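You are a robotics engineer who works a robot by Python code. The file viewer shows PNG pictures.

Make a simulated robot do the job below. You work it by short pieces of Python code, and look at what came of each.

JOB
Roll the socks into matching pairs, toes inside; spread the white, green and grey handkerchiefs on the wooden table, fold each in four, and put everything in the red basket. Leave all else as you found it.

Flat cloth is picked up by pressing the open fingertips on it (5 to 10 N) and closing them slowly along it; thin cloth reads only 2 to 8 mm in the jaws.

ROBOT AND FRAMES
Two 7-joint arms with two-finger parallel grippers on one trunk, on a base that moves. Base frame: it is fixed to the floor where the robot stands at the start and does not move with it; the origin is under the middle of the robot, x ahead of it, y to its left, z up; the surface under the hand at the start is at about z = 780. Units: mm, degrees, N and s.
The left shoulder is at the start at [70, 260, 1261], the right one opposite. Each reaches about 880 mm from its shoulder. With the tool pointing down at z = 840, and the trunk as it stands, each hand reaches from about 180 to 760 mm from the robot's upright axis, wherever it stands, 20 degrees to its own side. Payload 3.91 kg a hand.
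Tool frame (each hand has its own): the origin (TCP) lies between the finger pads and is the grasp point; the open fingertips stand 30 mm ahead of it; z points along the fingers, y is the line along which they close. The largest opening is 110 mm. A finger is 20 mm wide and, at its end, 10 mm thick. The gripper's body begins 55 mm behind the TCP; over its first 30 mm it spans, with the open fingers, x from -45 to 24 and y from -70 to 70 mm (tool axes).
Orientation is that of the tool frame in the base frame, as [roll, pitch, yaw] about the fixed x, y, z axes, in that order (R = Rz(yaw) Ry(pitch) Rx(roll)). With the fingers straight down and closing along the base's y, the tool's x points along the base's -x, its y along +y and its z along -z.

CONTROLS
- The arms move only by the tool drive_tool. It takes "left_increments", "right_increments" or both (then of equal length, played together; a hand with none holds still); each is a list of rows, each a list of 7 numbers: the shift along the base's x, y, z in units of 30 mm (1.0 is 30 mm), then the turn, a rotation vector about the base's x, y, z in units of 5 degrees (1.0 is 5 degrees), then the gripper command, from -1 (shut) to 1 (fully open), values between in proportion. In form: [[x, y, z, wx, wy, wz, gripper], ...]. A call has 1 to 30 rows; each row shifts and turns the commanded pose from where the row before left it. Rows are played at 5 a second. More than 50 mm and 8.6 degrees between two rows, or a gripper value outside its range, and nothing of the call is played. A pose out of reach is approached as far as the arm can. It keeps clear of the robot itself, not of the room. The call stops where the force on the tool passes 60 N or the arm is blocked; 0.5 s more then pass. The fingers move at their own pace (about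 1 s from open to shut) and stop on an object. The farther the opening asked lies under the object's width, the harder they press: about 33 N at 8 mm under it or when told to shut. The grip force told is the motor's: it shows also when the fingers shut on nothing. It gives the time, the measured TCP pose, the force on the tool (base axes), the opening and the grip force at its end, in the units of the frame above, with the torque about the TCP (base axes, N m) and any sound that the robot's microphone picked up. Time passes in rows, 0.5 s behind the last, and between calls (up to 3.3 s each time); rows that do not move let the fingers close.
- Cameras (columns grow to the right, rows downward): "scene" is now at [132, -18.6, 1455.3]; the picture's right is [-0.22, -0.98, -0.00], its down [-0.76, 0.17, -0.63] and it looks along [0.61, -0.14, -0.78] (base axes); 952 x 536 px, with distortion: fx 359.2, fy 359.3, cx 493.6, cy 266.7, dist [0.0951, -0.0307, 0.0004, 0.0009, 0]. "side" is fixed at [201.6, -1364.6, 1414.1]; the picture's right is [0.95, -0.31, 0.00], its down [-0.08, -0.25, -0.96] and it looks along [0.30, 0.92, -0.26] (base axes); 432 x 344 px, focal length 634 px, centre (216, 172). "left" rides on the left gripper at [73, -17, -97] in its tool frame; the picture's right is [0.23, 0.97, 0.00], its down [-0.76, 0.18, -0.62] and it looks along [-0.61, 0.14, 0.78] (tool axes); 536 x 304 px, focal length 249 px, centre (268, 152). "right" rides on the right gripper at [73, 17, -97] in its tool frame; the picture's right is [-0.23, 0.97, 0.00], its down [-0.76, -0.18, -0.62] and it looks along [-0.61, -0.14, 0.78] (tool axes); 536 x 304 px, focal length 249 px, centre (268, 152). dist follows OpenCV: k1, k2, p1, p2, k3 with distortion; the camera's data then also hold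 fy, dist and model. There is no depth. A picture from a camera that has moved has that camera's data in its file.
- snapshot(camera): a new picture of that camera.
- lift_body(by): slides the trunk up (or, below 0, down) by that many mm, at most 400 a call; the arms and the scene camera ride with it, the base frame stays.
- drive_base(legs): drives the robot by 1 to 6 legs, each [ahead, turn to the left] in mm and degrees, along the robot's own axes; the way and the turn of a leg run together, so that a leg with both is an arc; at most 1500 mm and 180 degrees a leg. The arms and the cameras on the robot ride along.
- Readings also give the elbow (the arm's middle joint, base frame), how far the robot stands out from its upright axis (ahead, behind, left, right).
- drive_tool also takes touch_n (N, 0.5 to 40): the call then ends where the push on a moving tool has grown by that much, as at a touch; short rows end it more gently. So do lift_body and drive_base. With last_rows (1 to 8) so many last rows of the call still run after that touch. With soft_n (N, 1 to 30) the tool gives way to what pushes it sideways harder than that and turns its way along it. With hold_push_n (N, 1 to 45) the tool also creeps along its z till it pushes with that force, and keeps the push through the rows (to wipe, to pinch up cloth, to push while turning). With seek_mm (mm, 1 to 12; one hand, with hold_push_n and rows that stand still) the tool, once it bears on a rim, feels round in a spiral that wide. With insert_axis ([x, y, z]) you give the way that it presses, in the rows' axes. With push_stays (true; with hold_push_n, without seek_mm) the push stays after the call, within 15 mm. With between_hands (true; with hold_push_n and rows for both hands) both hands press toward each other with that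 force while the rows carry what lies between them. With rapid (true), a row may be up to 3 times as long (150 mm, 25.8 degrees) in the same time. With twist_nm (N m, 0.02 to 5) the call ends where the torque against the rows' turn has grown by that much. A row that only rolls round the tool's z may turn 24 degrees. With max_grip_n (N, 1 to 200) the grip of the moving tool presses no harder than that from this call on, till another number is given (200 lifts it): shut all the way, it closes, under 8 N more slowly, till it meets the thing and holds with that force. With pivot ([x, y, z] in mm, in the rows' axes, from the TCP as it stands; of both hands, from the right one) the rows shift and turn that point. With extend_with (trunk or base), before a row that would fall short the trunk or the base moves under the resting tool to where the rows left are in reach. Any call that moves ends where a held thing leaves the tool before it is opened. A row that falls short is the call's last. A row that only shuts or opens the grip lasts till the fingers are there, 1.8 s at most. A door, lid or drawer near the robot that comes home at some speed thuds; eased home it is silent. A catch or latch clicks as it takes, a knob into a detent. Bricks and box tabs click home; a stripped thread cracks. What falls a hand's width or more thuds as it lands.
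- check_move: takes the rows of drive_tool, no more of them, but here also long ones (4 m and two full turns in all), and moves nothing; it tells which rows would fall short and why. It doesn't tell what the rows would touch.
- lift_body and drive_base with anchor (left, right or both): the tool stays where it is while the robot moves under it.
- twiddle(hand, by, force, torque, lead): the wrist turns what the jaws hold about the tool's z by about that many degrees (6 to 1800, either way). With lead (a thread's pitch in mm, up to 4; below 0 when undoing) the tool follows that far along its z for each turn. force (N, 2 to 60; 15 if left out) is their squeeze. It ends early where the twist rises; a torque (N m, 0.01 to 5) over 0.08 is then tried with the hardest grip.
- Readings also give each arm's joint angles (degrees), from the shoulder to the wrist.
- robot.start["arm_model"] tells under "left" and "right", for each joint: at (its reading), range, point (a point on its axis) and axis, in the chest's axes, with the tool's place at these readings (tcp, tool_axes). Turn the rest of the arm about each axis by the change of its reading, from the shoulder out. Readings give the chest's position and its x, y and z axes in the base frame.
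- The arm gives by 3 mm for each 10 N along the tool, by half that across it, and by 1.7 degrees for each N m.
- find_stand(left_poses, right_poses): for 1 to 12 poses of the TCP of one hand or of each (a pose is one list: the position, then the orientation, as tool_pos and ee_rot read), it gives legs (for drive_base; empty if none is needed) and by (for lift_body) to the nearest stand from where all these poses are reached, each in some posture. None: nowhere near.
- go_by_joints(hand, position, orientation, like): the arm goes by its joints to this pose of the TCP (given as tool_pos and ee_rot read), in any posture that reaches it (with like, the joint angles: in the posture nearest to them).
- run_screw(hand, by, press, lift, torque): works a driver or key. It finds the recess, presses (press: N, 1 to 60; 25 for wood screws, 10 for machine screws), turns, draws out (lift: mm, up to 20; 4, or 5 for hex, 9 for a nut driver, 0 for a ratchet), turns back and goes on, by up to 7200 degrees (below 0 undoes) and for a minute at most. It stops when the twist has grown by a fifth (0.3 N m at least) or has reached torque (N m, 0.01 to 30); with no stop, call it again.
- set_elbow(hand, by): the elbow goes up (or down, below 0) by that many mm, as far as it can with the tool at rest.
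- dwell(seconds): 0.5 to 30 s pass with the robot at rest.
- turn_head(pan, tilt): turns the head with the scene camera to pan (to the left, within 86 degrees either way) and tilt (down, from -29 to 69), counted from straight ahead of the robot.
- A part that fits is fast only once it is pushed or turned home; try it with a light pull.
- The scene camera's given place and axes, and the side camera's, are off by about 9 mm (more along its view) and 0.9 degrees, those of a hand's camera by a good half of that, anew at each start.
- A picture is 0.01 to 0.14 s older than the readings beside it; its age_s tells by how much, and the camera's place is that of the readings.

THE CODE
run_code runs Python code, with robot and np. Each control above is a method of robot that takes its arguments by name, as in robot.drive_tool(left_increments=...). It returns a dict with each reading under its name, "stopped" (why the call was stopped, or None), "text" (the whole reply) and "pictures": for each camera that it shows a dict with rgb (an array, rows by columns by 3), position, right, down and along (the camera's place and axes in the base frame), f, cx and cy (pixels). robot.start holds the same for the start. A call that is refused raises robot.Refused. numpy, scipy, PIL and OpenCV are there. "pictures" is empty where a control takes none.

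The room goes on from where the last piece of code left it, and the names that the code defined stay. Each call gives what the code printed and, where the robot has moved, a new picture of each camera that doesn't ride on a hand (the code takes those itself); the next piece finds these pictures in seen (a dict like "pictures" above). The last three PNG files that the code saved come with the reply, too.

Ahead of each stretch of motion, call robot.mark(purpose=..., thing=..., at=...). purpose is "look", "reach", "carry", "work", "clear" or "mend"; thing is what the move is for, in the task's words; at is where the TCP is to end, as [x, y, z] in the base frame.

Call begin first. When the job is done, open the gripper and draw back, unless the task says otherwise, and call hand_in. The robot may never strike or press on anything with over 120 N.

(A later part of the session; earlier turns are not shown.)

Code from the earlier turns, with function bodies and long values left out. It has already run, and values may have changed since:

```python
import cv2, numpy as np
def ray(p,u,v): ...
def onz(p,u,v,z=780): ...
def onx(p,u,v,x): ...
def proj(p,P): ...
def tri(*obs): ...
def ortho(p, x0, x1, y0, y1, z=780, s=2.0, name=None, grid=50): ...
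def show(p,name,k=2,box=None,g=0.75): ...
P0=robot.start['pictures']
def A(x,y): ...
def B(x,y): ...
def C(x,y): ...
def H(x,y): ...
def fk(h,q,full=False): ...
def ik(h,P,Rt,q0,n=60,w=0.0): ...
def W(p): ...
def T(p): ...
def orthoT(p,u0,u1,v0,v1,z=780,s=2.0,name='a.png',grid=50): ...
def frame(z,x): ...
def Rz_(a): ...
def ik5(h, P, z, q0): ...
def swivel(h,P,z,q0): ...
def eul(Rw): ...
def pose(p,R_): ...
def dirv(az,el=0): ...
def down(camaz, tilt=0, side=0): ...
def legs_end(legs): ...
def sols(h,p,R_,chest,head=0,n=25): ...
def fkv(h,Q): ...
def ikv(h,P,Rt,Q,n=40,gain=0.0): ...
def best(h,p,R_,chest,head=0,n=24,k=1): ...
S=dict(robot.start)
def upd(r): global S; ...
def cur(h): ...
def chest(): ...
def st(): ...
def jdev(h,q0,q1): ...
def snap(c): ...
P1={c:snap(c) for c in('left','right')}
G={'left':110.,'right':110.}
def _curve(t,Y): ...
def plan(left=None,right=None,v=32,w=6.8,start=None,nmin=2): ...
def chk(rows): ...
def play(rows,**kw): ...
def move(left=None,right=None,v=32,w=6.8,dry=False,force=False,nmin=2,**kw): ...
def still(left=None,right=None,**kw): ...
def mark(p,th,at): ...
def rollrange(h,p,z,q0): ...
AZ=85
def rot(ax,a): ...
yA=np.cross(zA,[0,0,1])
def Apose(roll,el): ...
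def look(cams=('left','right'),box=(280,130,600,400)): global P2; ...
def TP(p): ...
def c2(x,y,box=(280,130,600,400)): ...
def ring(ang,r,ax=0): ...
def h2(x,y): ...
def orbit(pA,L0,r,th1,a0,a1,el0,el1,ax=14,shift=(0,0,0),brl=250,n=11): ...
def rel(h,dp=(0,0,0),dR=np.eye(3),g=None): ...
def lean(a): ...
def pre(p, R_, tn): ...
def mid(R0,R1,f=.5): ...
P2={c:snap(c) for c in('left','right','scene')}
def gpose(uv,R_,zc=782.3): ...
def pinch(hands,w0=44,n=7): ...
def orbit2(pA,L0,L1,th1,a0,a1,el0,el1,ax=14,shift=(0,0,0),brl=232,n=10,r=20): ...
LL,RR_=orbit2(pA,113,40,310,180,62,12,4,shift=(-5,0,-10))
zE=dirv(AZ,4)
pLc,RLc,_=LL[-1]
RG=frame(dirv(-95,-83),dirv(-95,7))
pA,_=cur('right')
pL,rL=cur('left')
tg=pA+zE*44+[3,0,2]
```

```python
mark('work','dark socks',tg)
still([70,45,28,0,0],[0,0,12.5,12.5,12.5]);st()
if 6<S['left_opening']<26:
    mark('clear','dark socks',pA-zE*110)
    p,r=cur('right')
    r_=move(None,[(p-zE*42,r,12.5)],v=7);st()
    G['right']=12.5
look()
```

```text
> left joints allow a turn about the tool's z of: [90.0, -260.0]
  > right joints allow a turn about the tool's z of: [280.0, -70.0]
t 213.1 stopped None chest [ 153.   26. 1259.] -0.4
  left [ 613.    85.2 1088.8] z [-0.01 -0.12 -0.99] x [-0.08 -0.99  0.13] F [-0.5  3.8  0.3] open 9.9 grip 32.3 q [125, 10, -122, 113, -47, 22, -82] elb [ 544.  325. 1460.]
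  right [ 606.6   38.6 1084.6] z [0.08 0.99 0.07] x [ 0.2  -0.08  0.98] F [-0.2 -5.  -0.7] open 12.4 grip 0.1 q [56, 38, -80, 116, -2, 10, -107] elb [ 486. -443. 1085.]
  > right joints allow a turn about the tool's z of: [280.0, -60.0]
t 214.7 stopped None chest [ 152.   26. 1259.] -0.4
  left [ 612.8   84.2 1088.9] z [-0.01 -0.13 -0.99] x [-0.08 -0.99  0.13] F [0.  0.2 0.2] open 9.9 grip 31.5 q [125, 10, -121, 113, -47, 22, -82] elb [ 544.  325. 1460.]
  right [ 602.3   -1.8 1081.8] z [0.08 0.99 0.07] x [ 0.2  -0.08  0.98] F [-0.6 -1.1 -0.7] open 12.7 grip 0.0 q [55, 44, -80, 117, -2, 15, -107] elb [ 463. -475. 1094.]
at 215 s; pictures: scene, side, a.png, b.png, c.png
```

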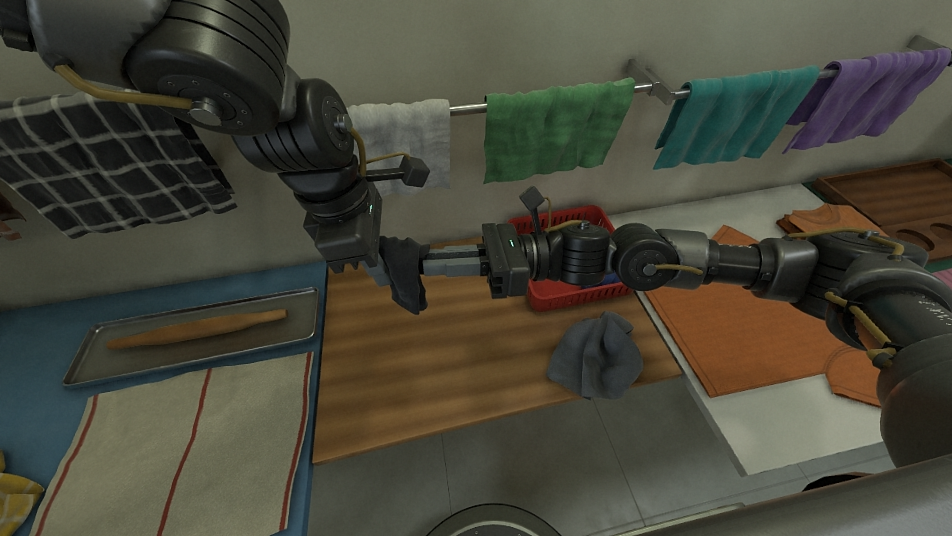

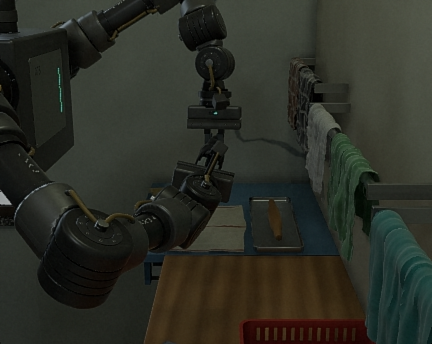

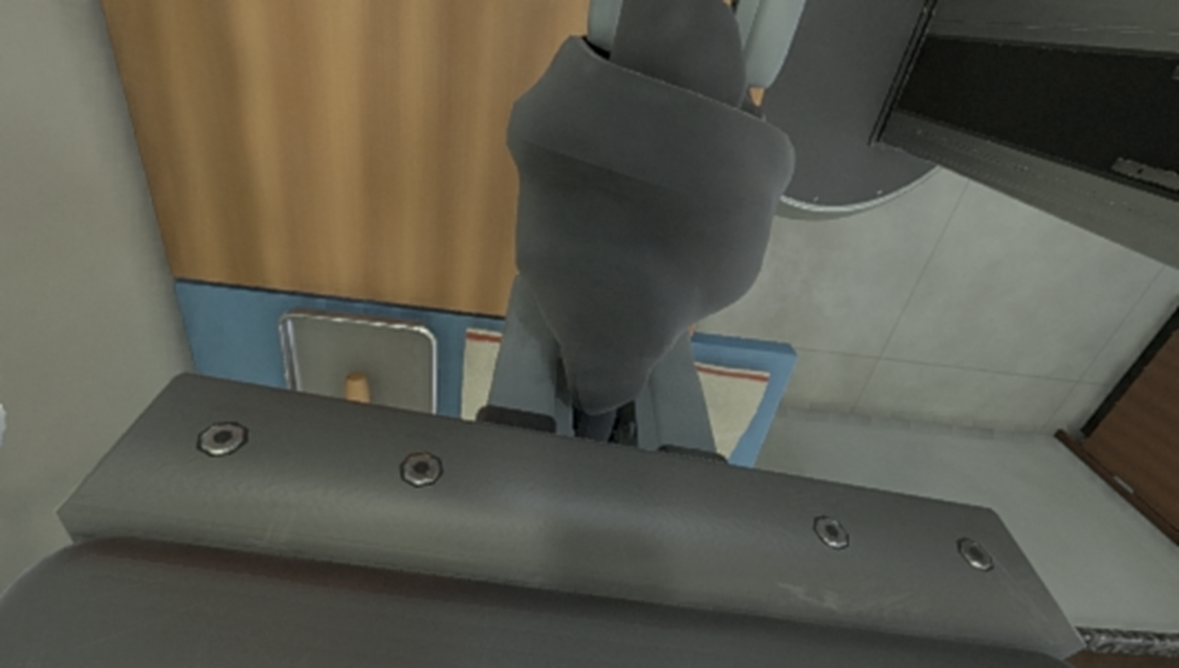

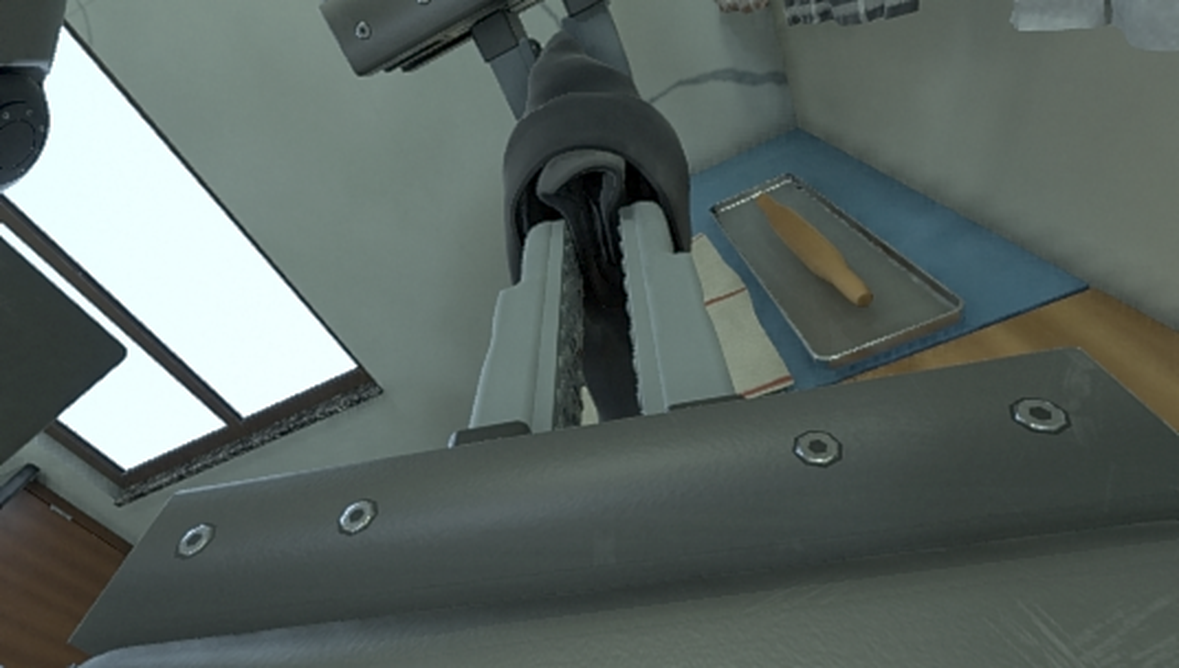

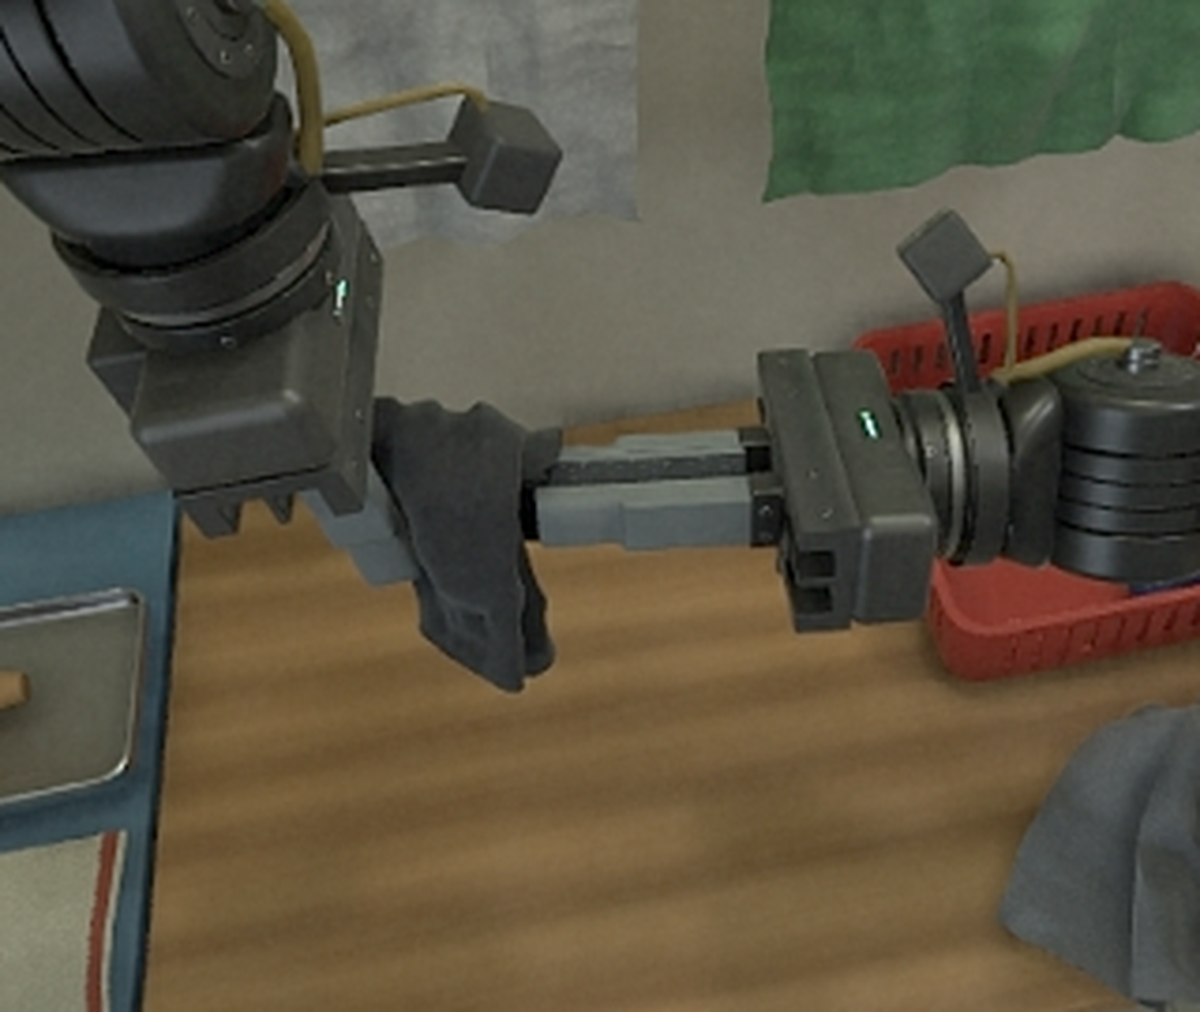

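```python
p,r=cur('right')
mark('clear','dark socks',p-zE*85)
move(None,[(p-zE*85+[0,0,-5],r,40)],v=26);look(('side','right'));show(P2['right'],'b.png',7,(200,0,350,150),g=.5)
chs,hd=chest()
for tn in(-26,-30,-34):print(tn,[best('left',p,lean(a),chs,tn) for p,a in[((716,-212,817),8),((790,-212,826),30)]])
```

```text
> right joints allow a turn about the tool's z of: [280.0, -60.0]
-26 [(24, [76, 1, -105, 59, -59, -11, -99]), (27, [64, 5, -80, 56, -54, -48, -128])]
-30 [(28, [79, 7, -111, 67, -55, -9, -92]), (29, [74, 8, -102, 63, -55, -36, -105])]
-34 [(29, [80, 13, -112, 73, -55, -11, -88]), (27, [74, 14, -102, 69, -56, -38, -101])]
at 216 s; pictures: scene, side, a.png, c.png, b.png
```

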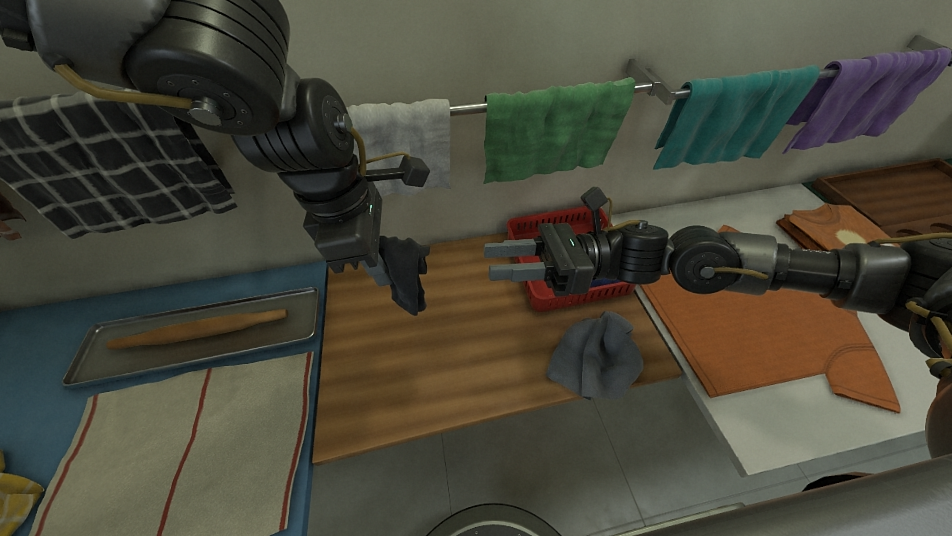

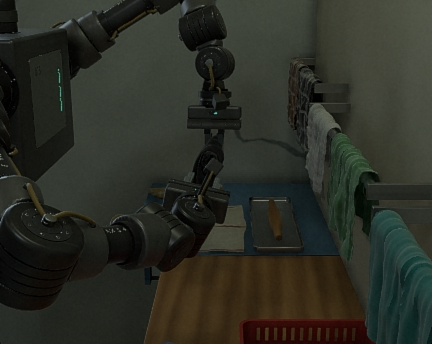

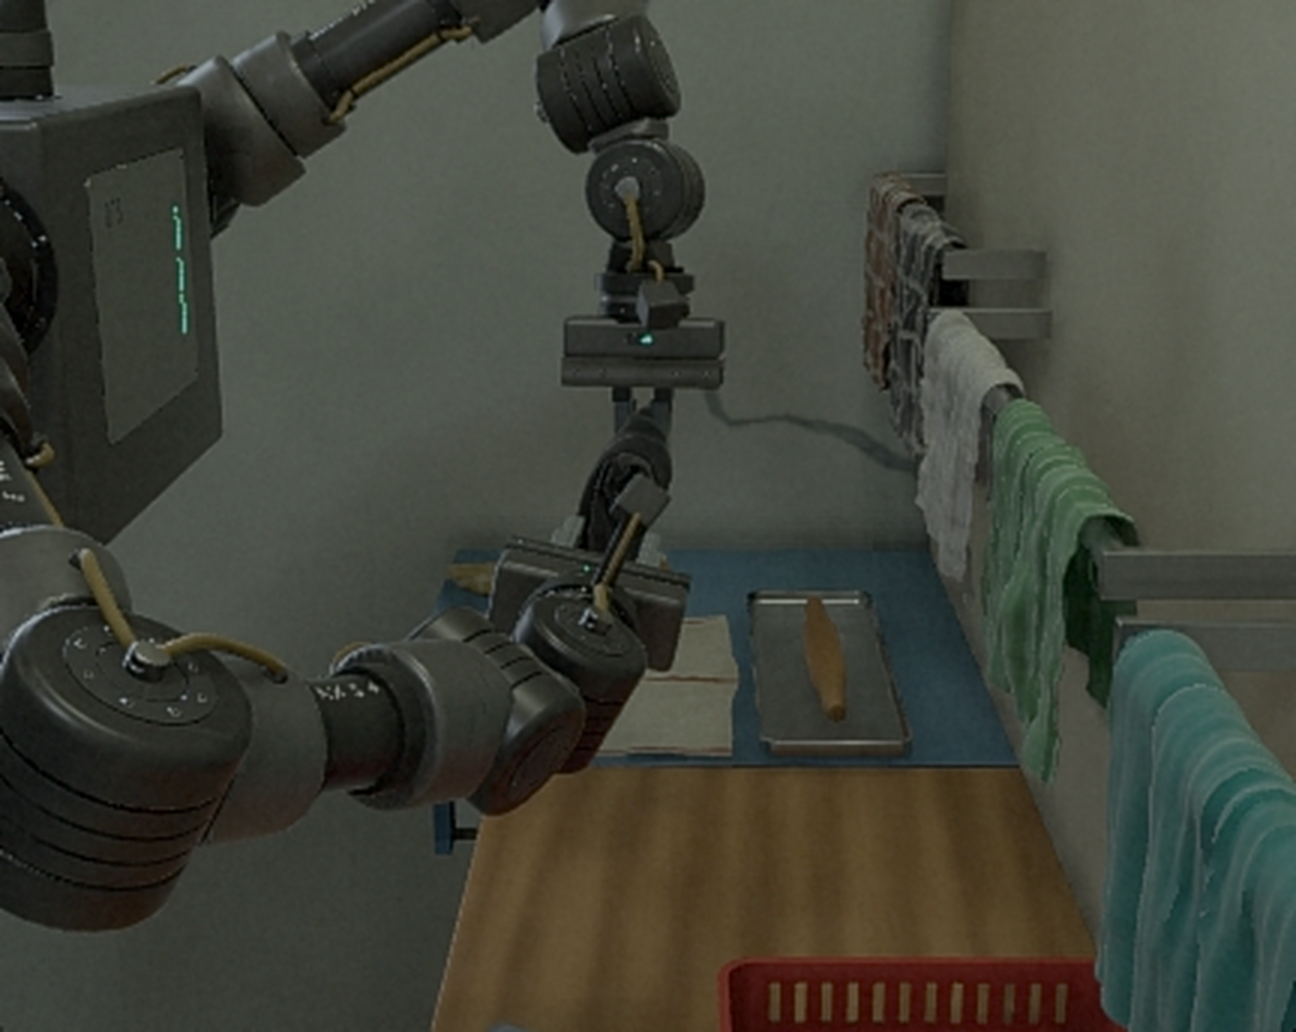

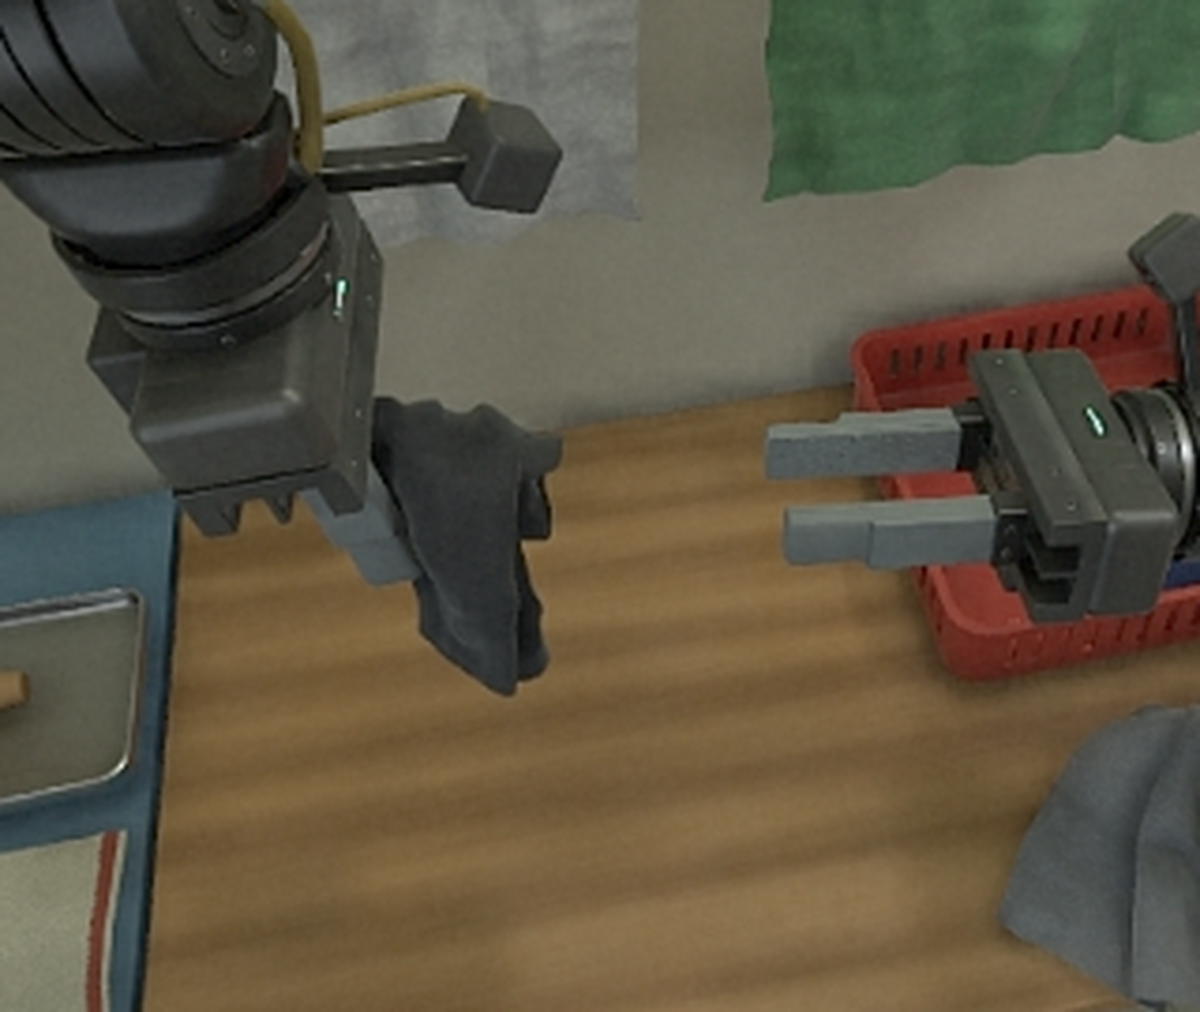

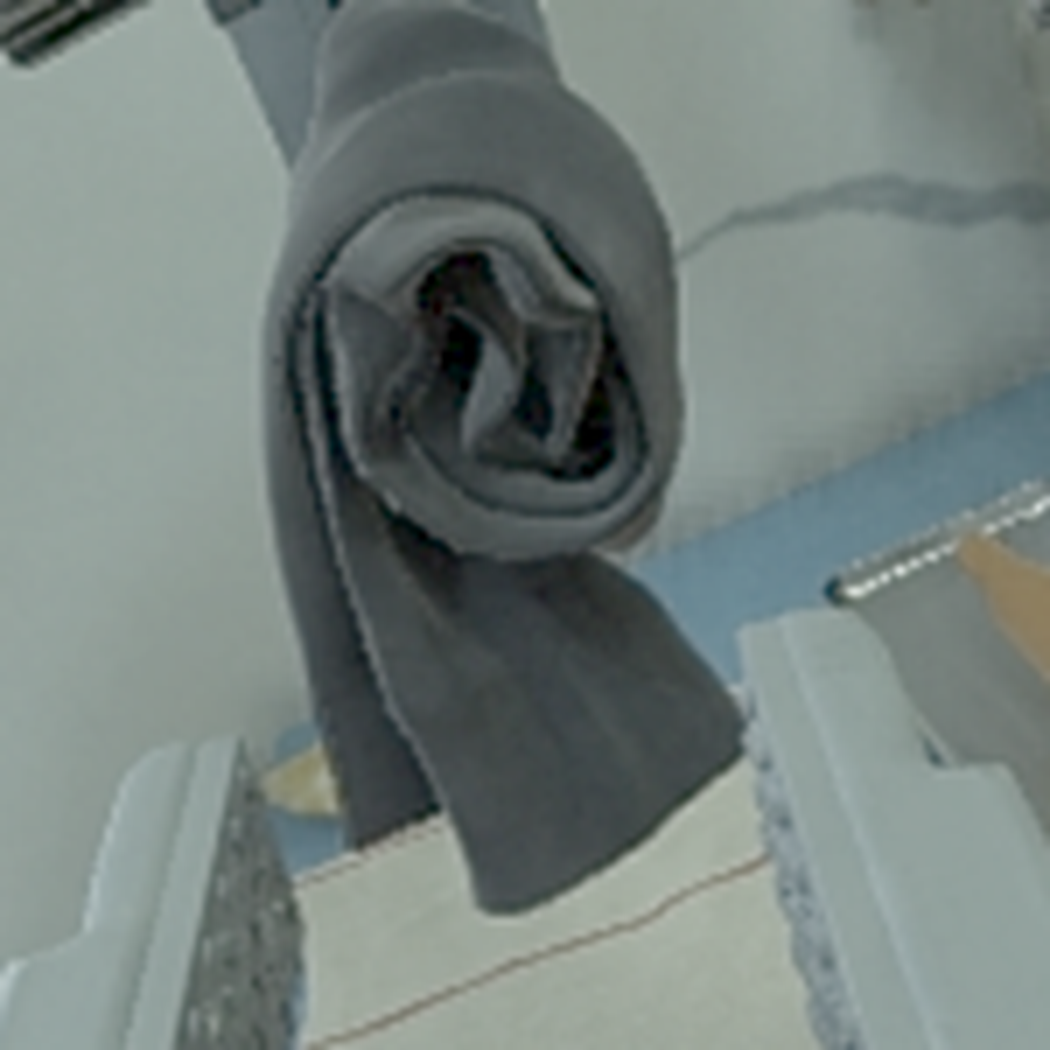

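```python
mark('carry','dark socks',(716,-214,818))
upd(robot.drive_base(legs=[[0,-28]]))
move([((720,-205,970),lean(18),0),((785,-214,872),lean(33),0),((785,-214,838),lean(33),0),((765,-214,825),lean(26),0)],None,v=24,w=5);st();look(('side','left'),(300,150,560,370))
```

```text
> left joints allow a turn about the tool's z of: [100.0, -360.0]
t 222.1 stopped None chest [ 152.   26. 1259.] -28.4
  left [ 765.1 -213.3  825.1] z [ 0.43 -0.17 -0.89] x [-0.11 -0.98  0.14] F [-0.3  0.1  0. ] open 9.6 grip 31.5 q [83, 1, -124, 66, -49, -20, -87] elb [ 657.   26. 1197.]
  right [ 490.2 -280.9 1070.6] z [0.54 0.84 0.07] x [ 0.14 -0.17  0.98] F [-1.2 -0.9 -1. ] open 39.7 grip 0.2 q [53, 56, -80, 118, 0, 26, -107] elb [ 122. -589. 1120.]
at 222 s; pictures: scene, side, a.png, b.png, c.png
```

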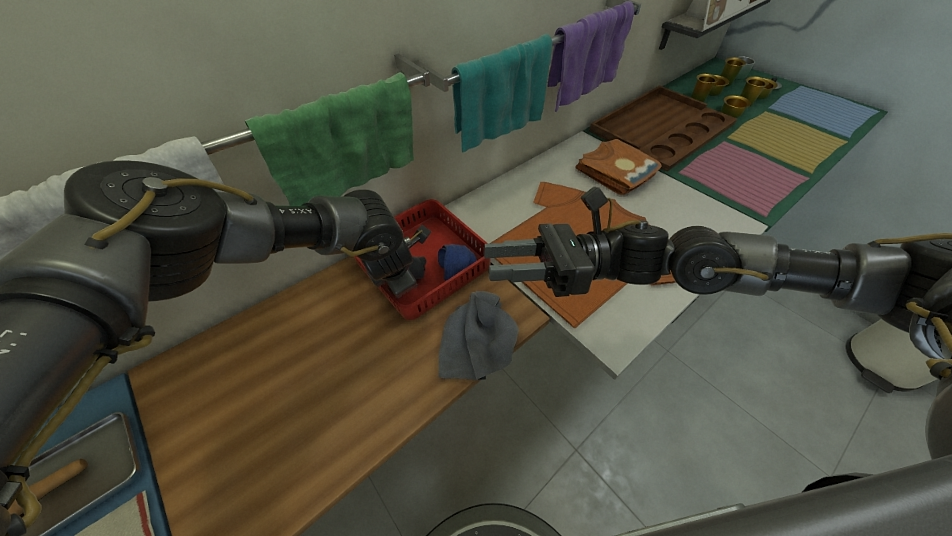

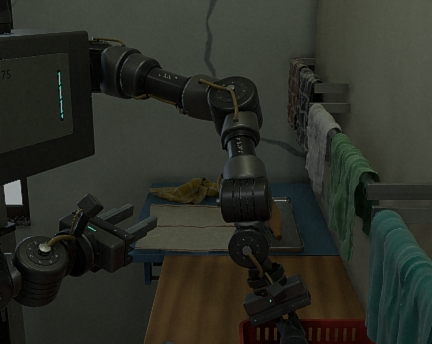

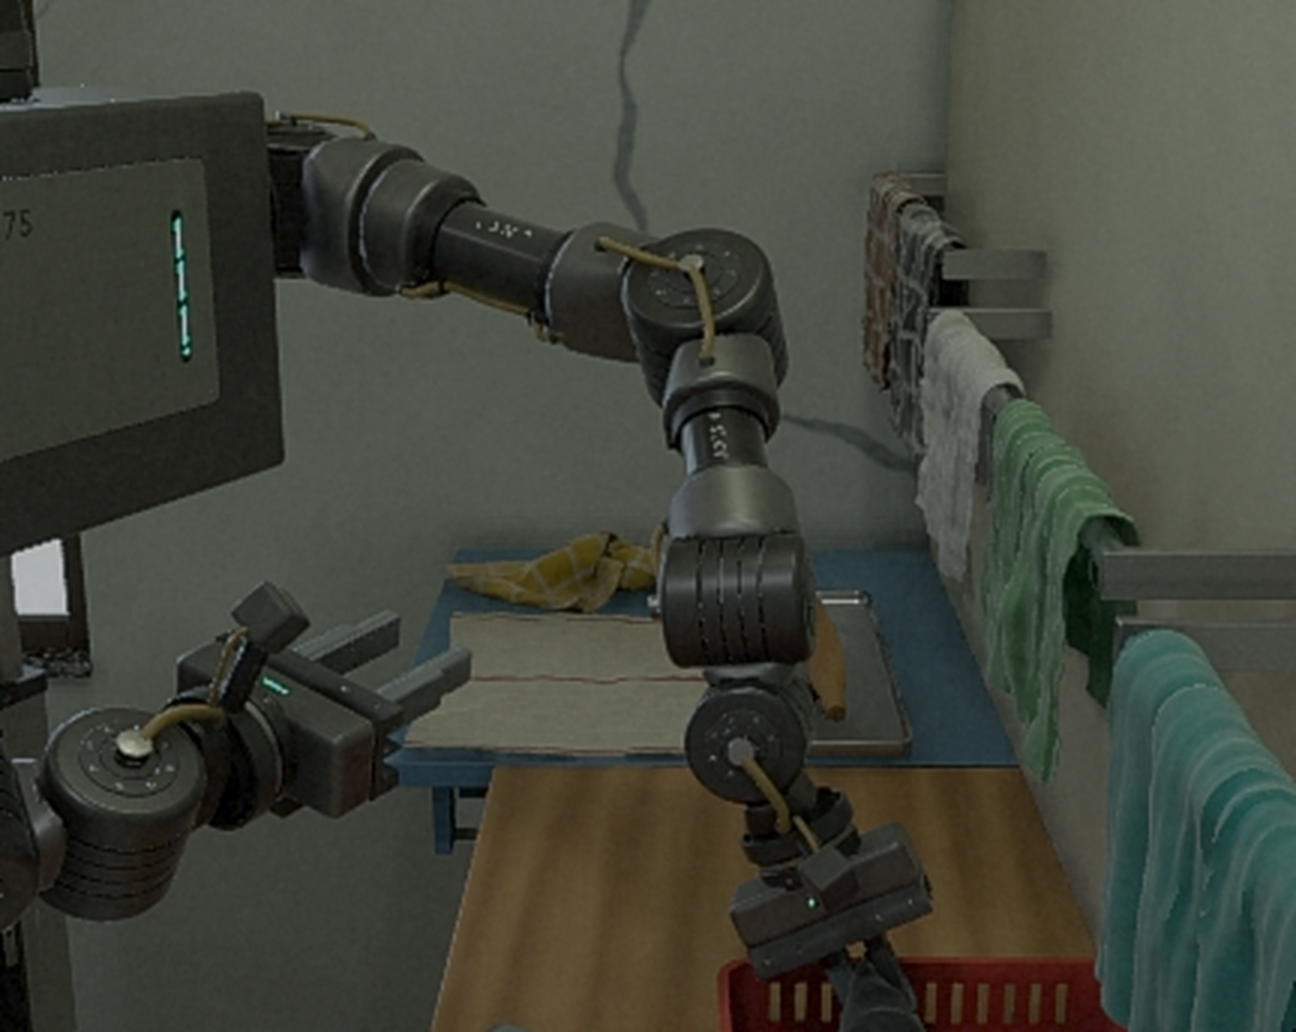

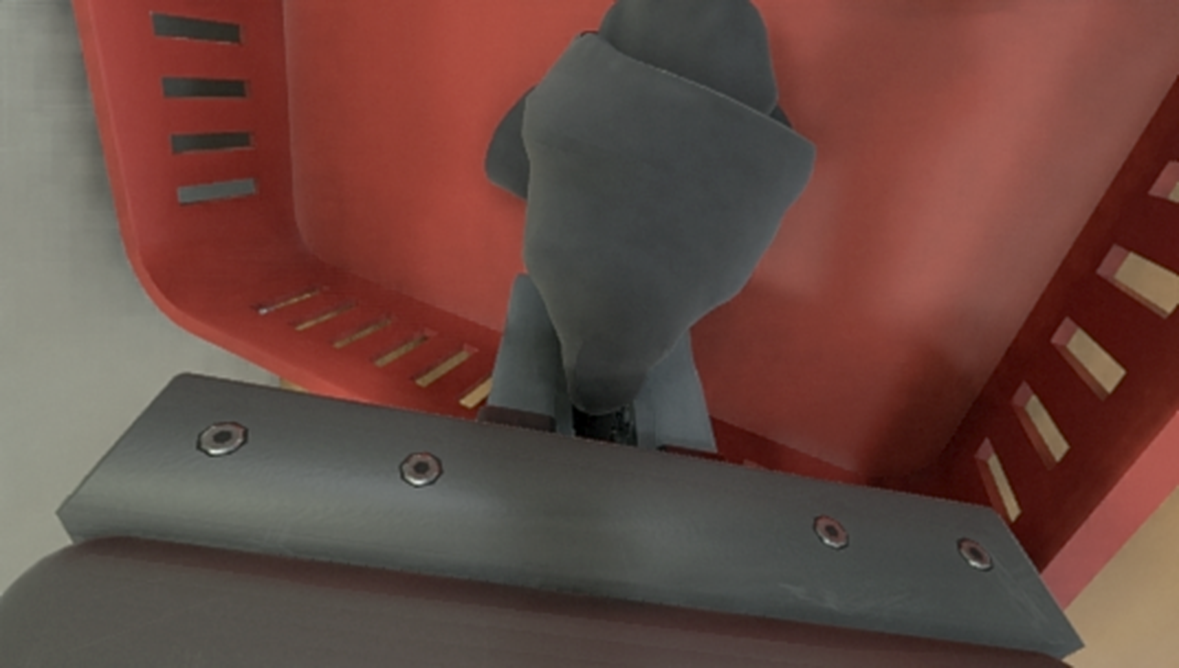

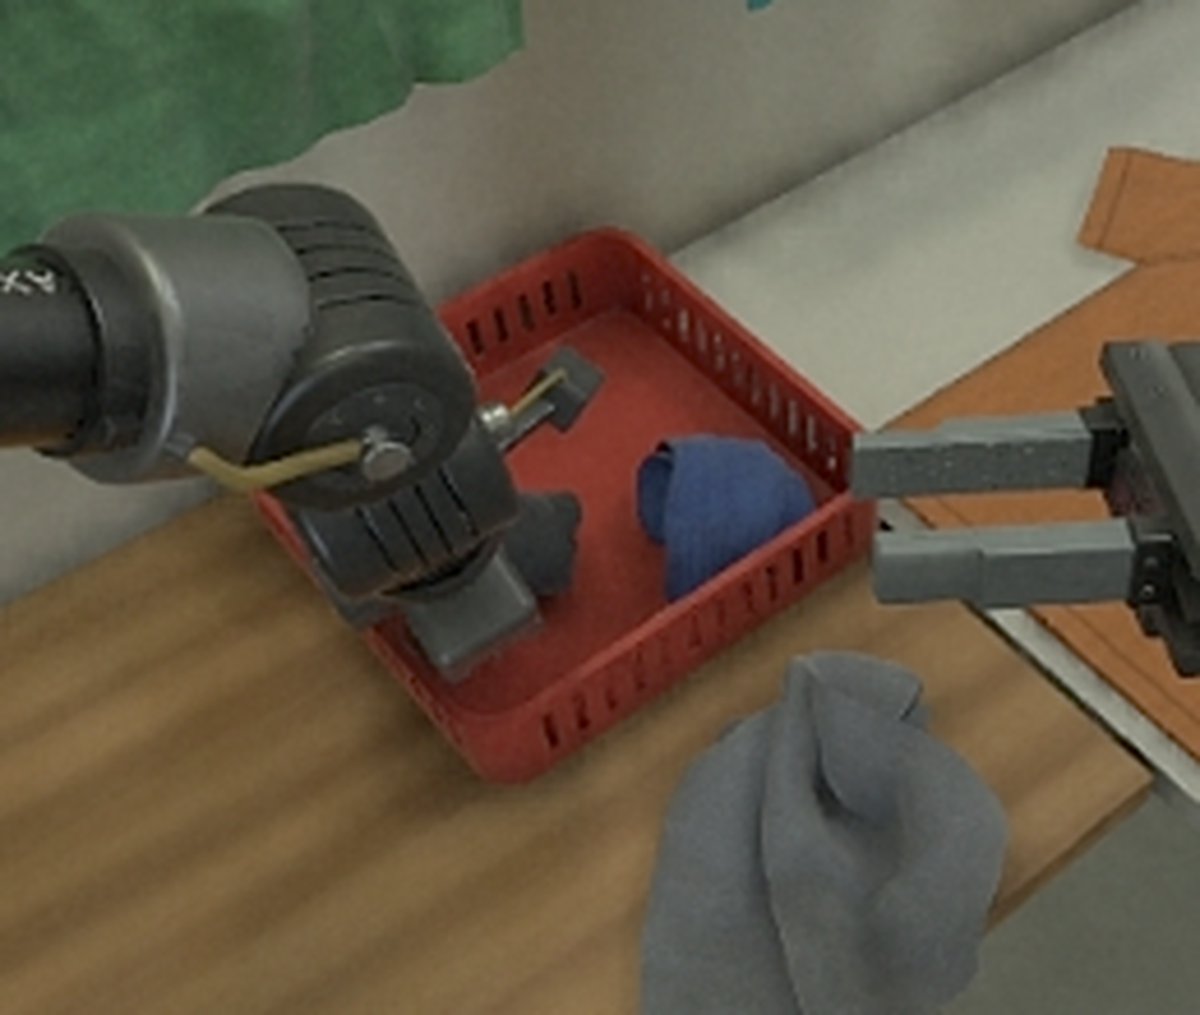

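```python
move([((759,-214,824),lean(14),0),((736,-214,821),lean(6),0),((718,-214,818),lean(1),0)],None,v=10,w=5);st()
mark('clear','dark socks',(715,-190,930))
p,r=cur('left')
move([(p+[1,0,1],r,26),(p+[2,0,2],r,46)],None,v=3,w=2)
p,r=cur('left')
move([(p+[0,10,14],r,48),(p+[0,14,60],r,48),(p+[-10,5,120],r,48)],None,v=18);st();look(('side','left'),(340,170,560,370))
```

```text
> left joints allow a turn about the tool's z of: [100.0, -360.0]
t 224.2 stopped None chest [ 152.   26. 1259.] -28.4
  left [ 717.7 -214.3  818.8] z [ 0.01 -0.17 -0.98] x [-0.04 -0.98  0.17] F [0.4 0.3 2.7] open 9.6 grip 30.1 q [82, 3, -118, 60, -51, 6, -92] elb [ 661.   36. 1189.]
  right [ 490.1 -280.9 1070.6] z [0.54 0.84 0.07] x [ 0.14 -0.17  0.98] F [-1.2 -1.1 -0.9] open 39.7 grip 0.1 q [53, 56, -80, 118, 0, 26, -107] elb [ 122. -589. 1120.]
  > left joints allow a turn about the tool's z of: [100.0, -360.0]
  > left joints allow a turn about the tool's z of: [110.0, -270.0]
t 227.0 stopped None chest [ 153.   26. 1259.] -28.4
  left [ 710.2 -208.7  939.6] z [ 0.01 -0.18 -0.98] x [-0.04 -0.98  0.18] F [0. 0. 0.] open 48.7 grip 0.1 q [94, 8, -111, 76, -61, 6, -84] elb [ 682.   63. 1273.]
  right [ 490.4 -280.9 1070.5] z [0.54 0.84 0.07] x [ 0.14 -0.17  0.98] F [-1.2 -0.9 -0.9] open 39.7 grip 0.1 q [53, 56, -80, 118, 0, 26, -107] elb [ 122. -589. 1120.]
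at 227 s; pictures: scene, side, a.png, b.png, c.png
```

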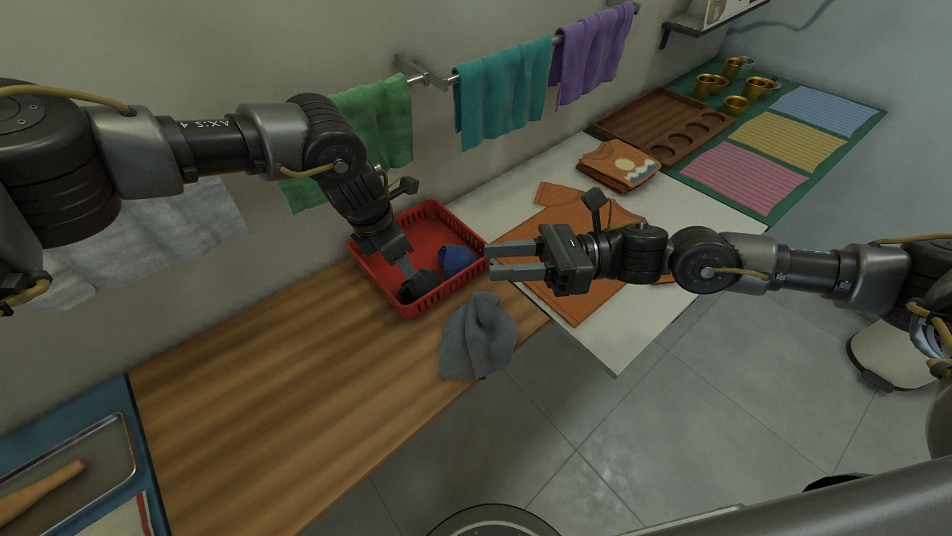

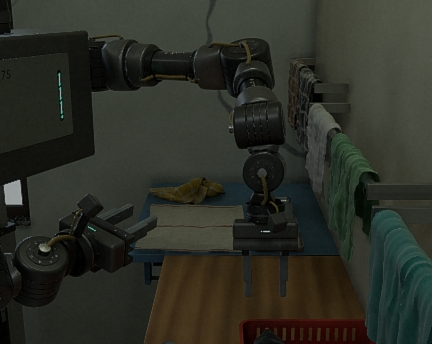

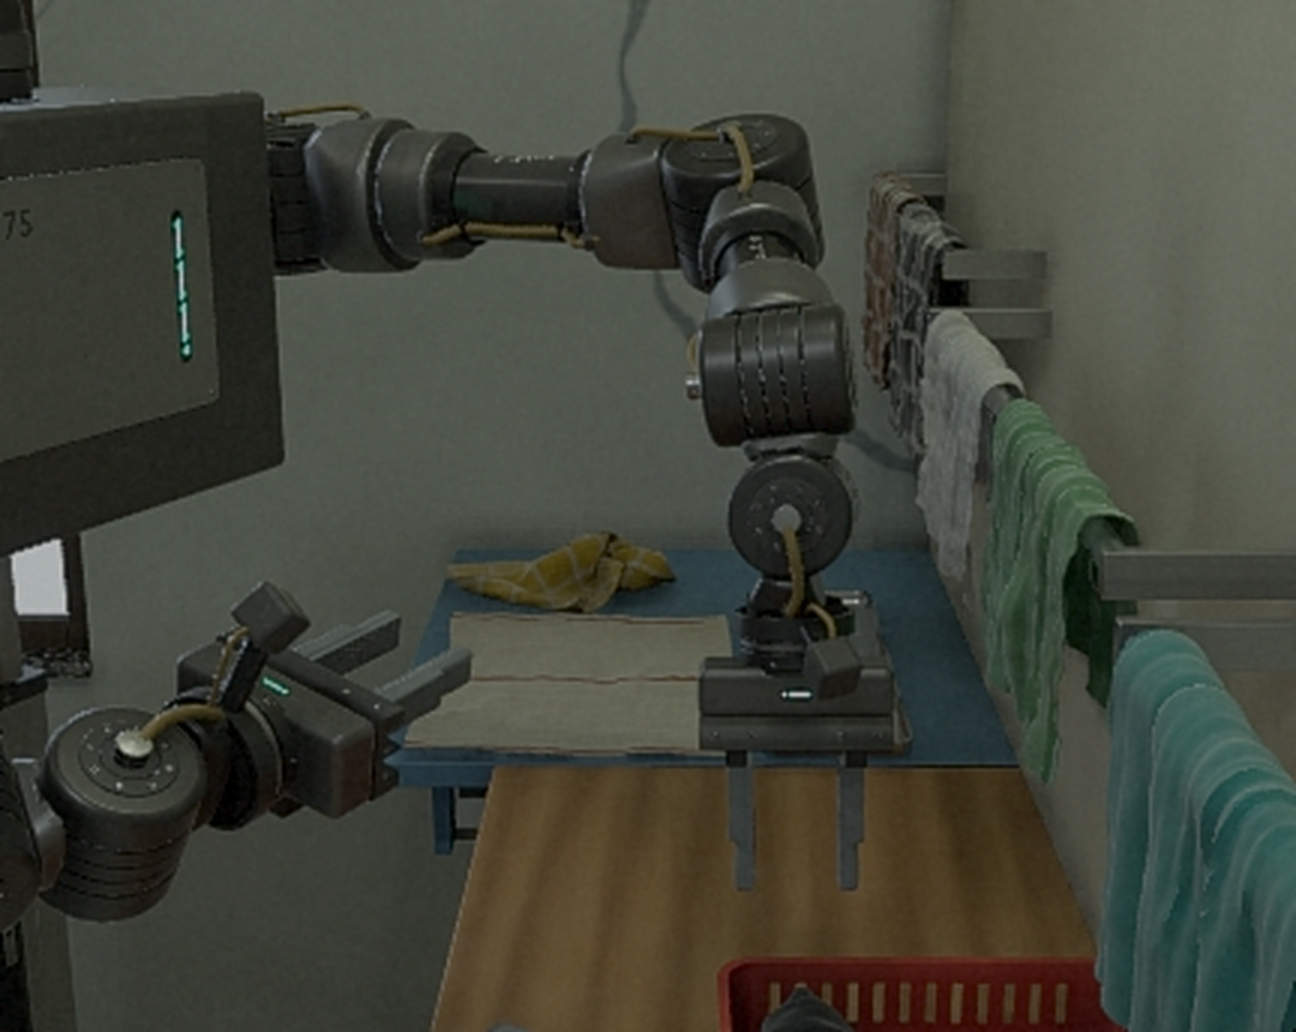

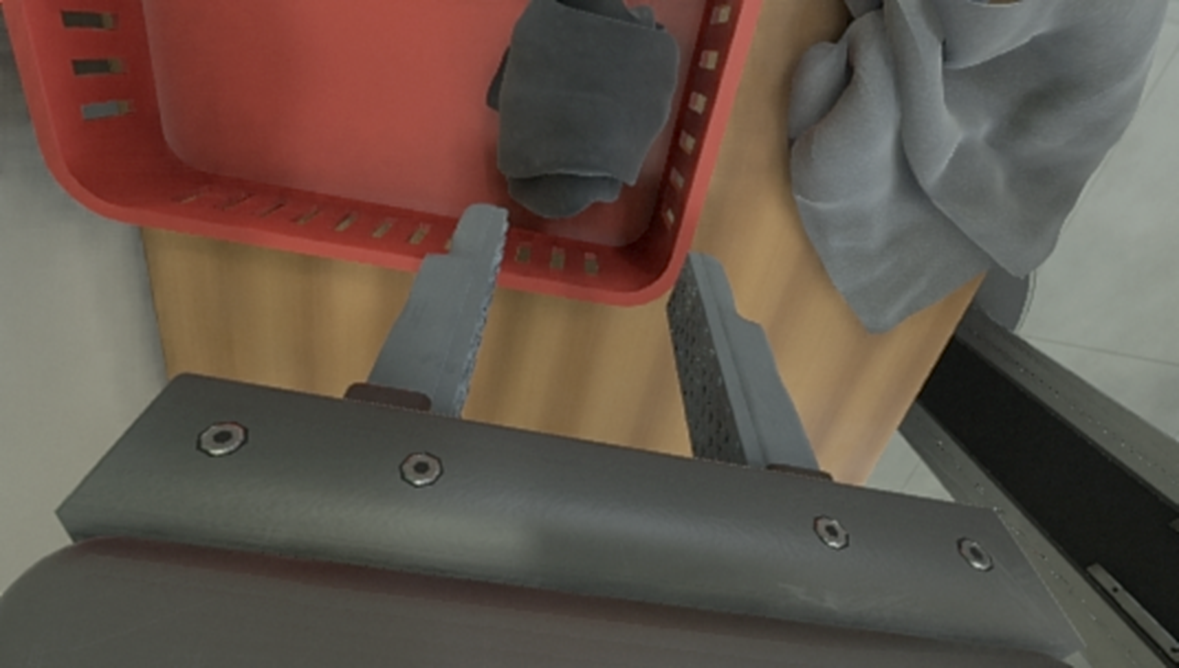

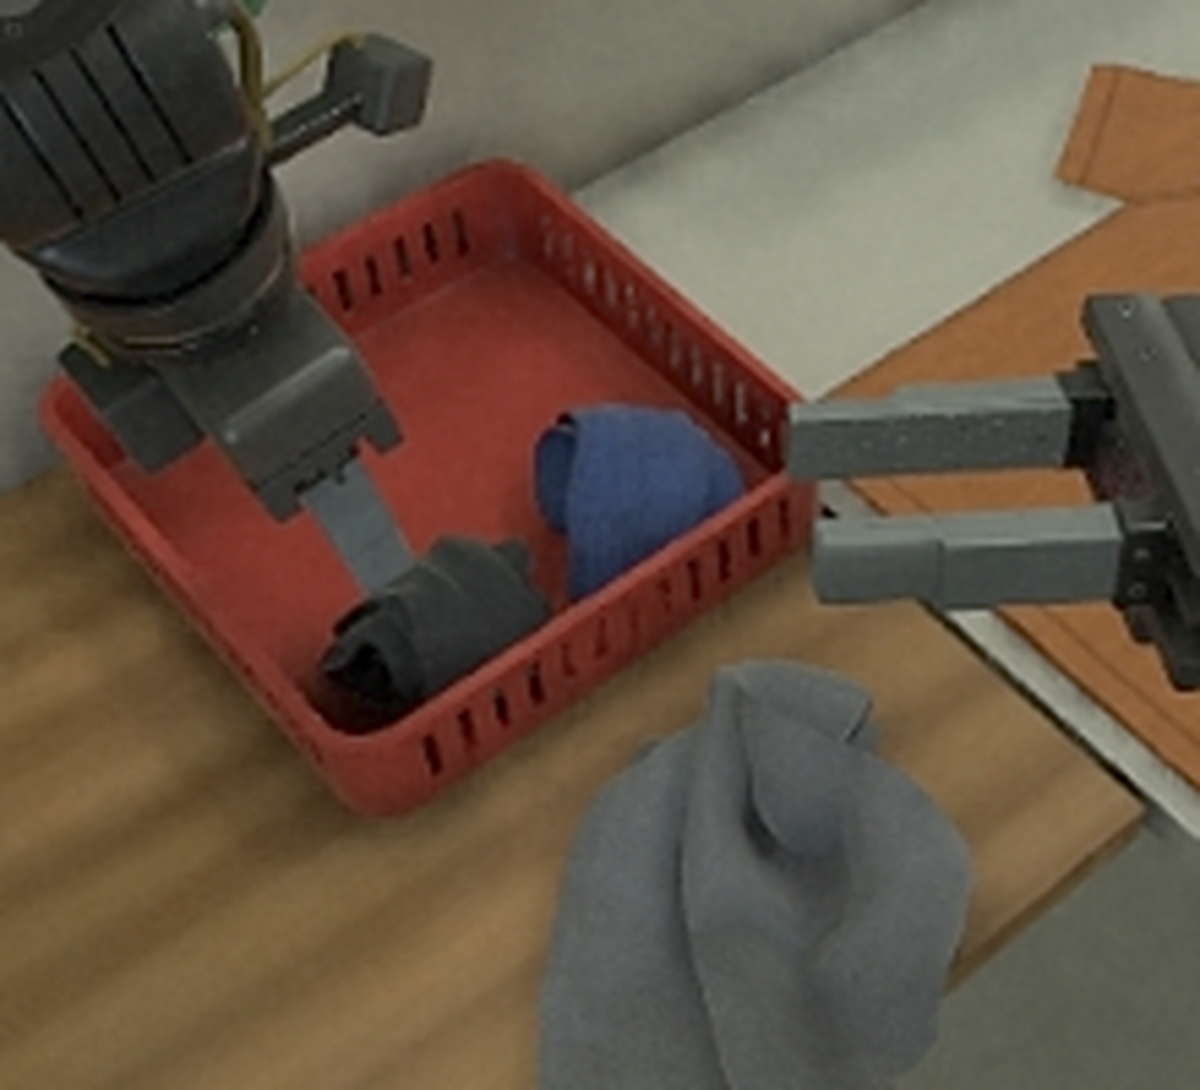

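```python
show(P1['scene'],'a.png',4,(260,70,660,220));show(P0['side'],'b.png',8,(290,90,400,280),g=.55)
show(P2['scene'],'c.png',12,(420,225,500,300),g=.6)
```

```text
at 227 s; pictures: a.png, b.png, c.png
```

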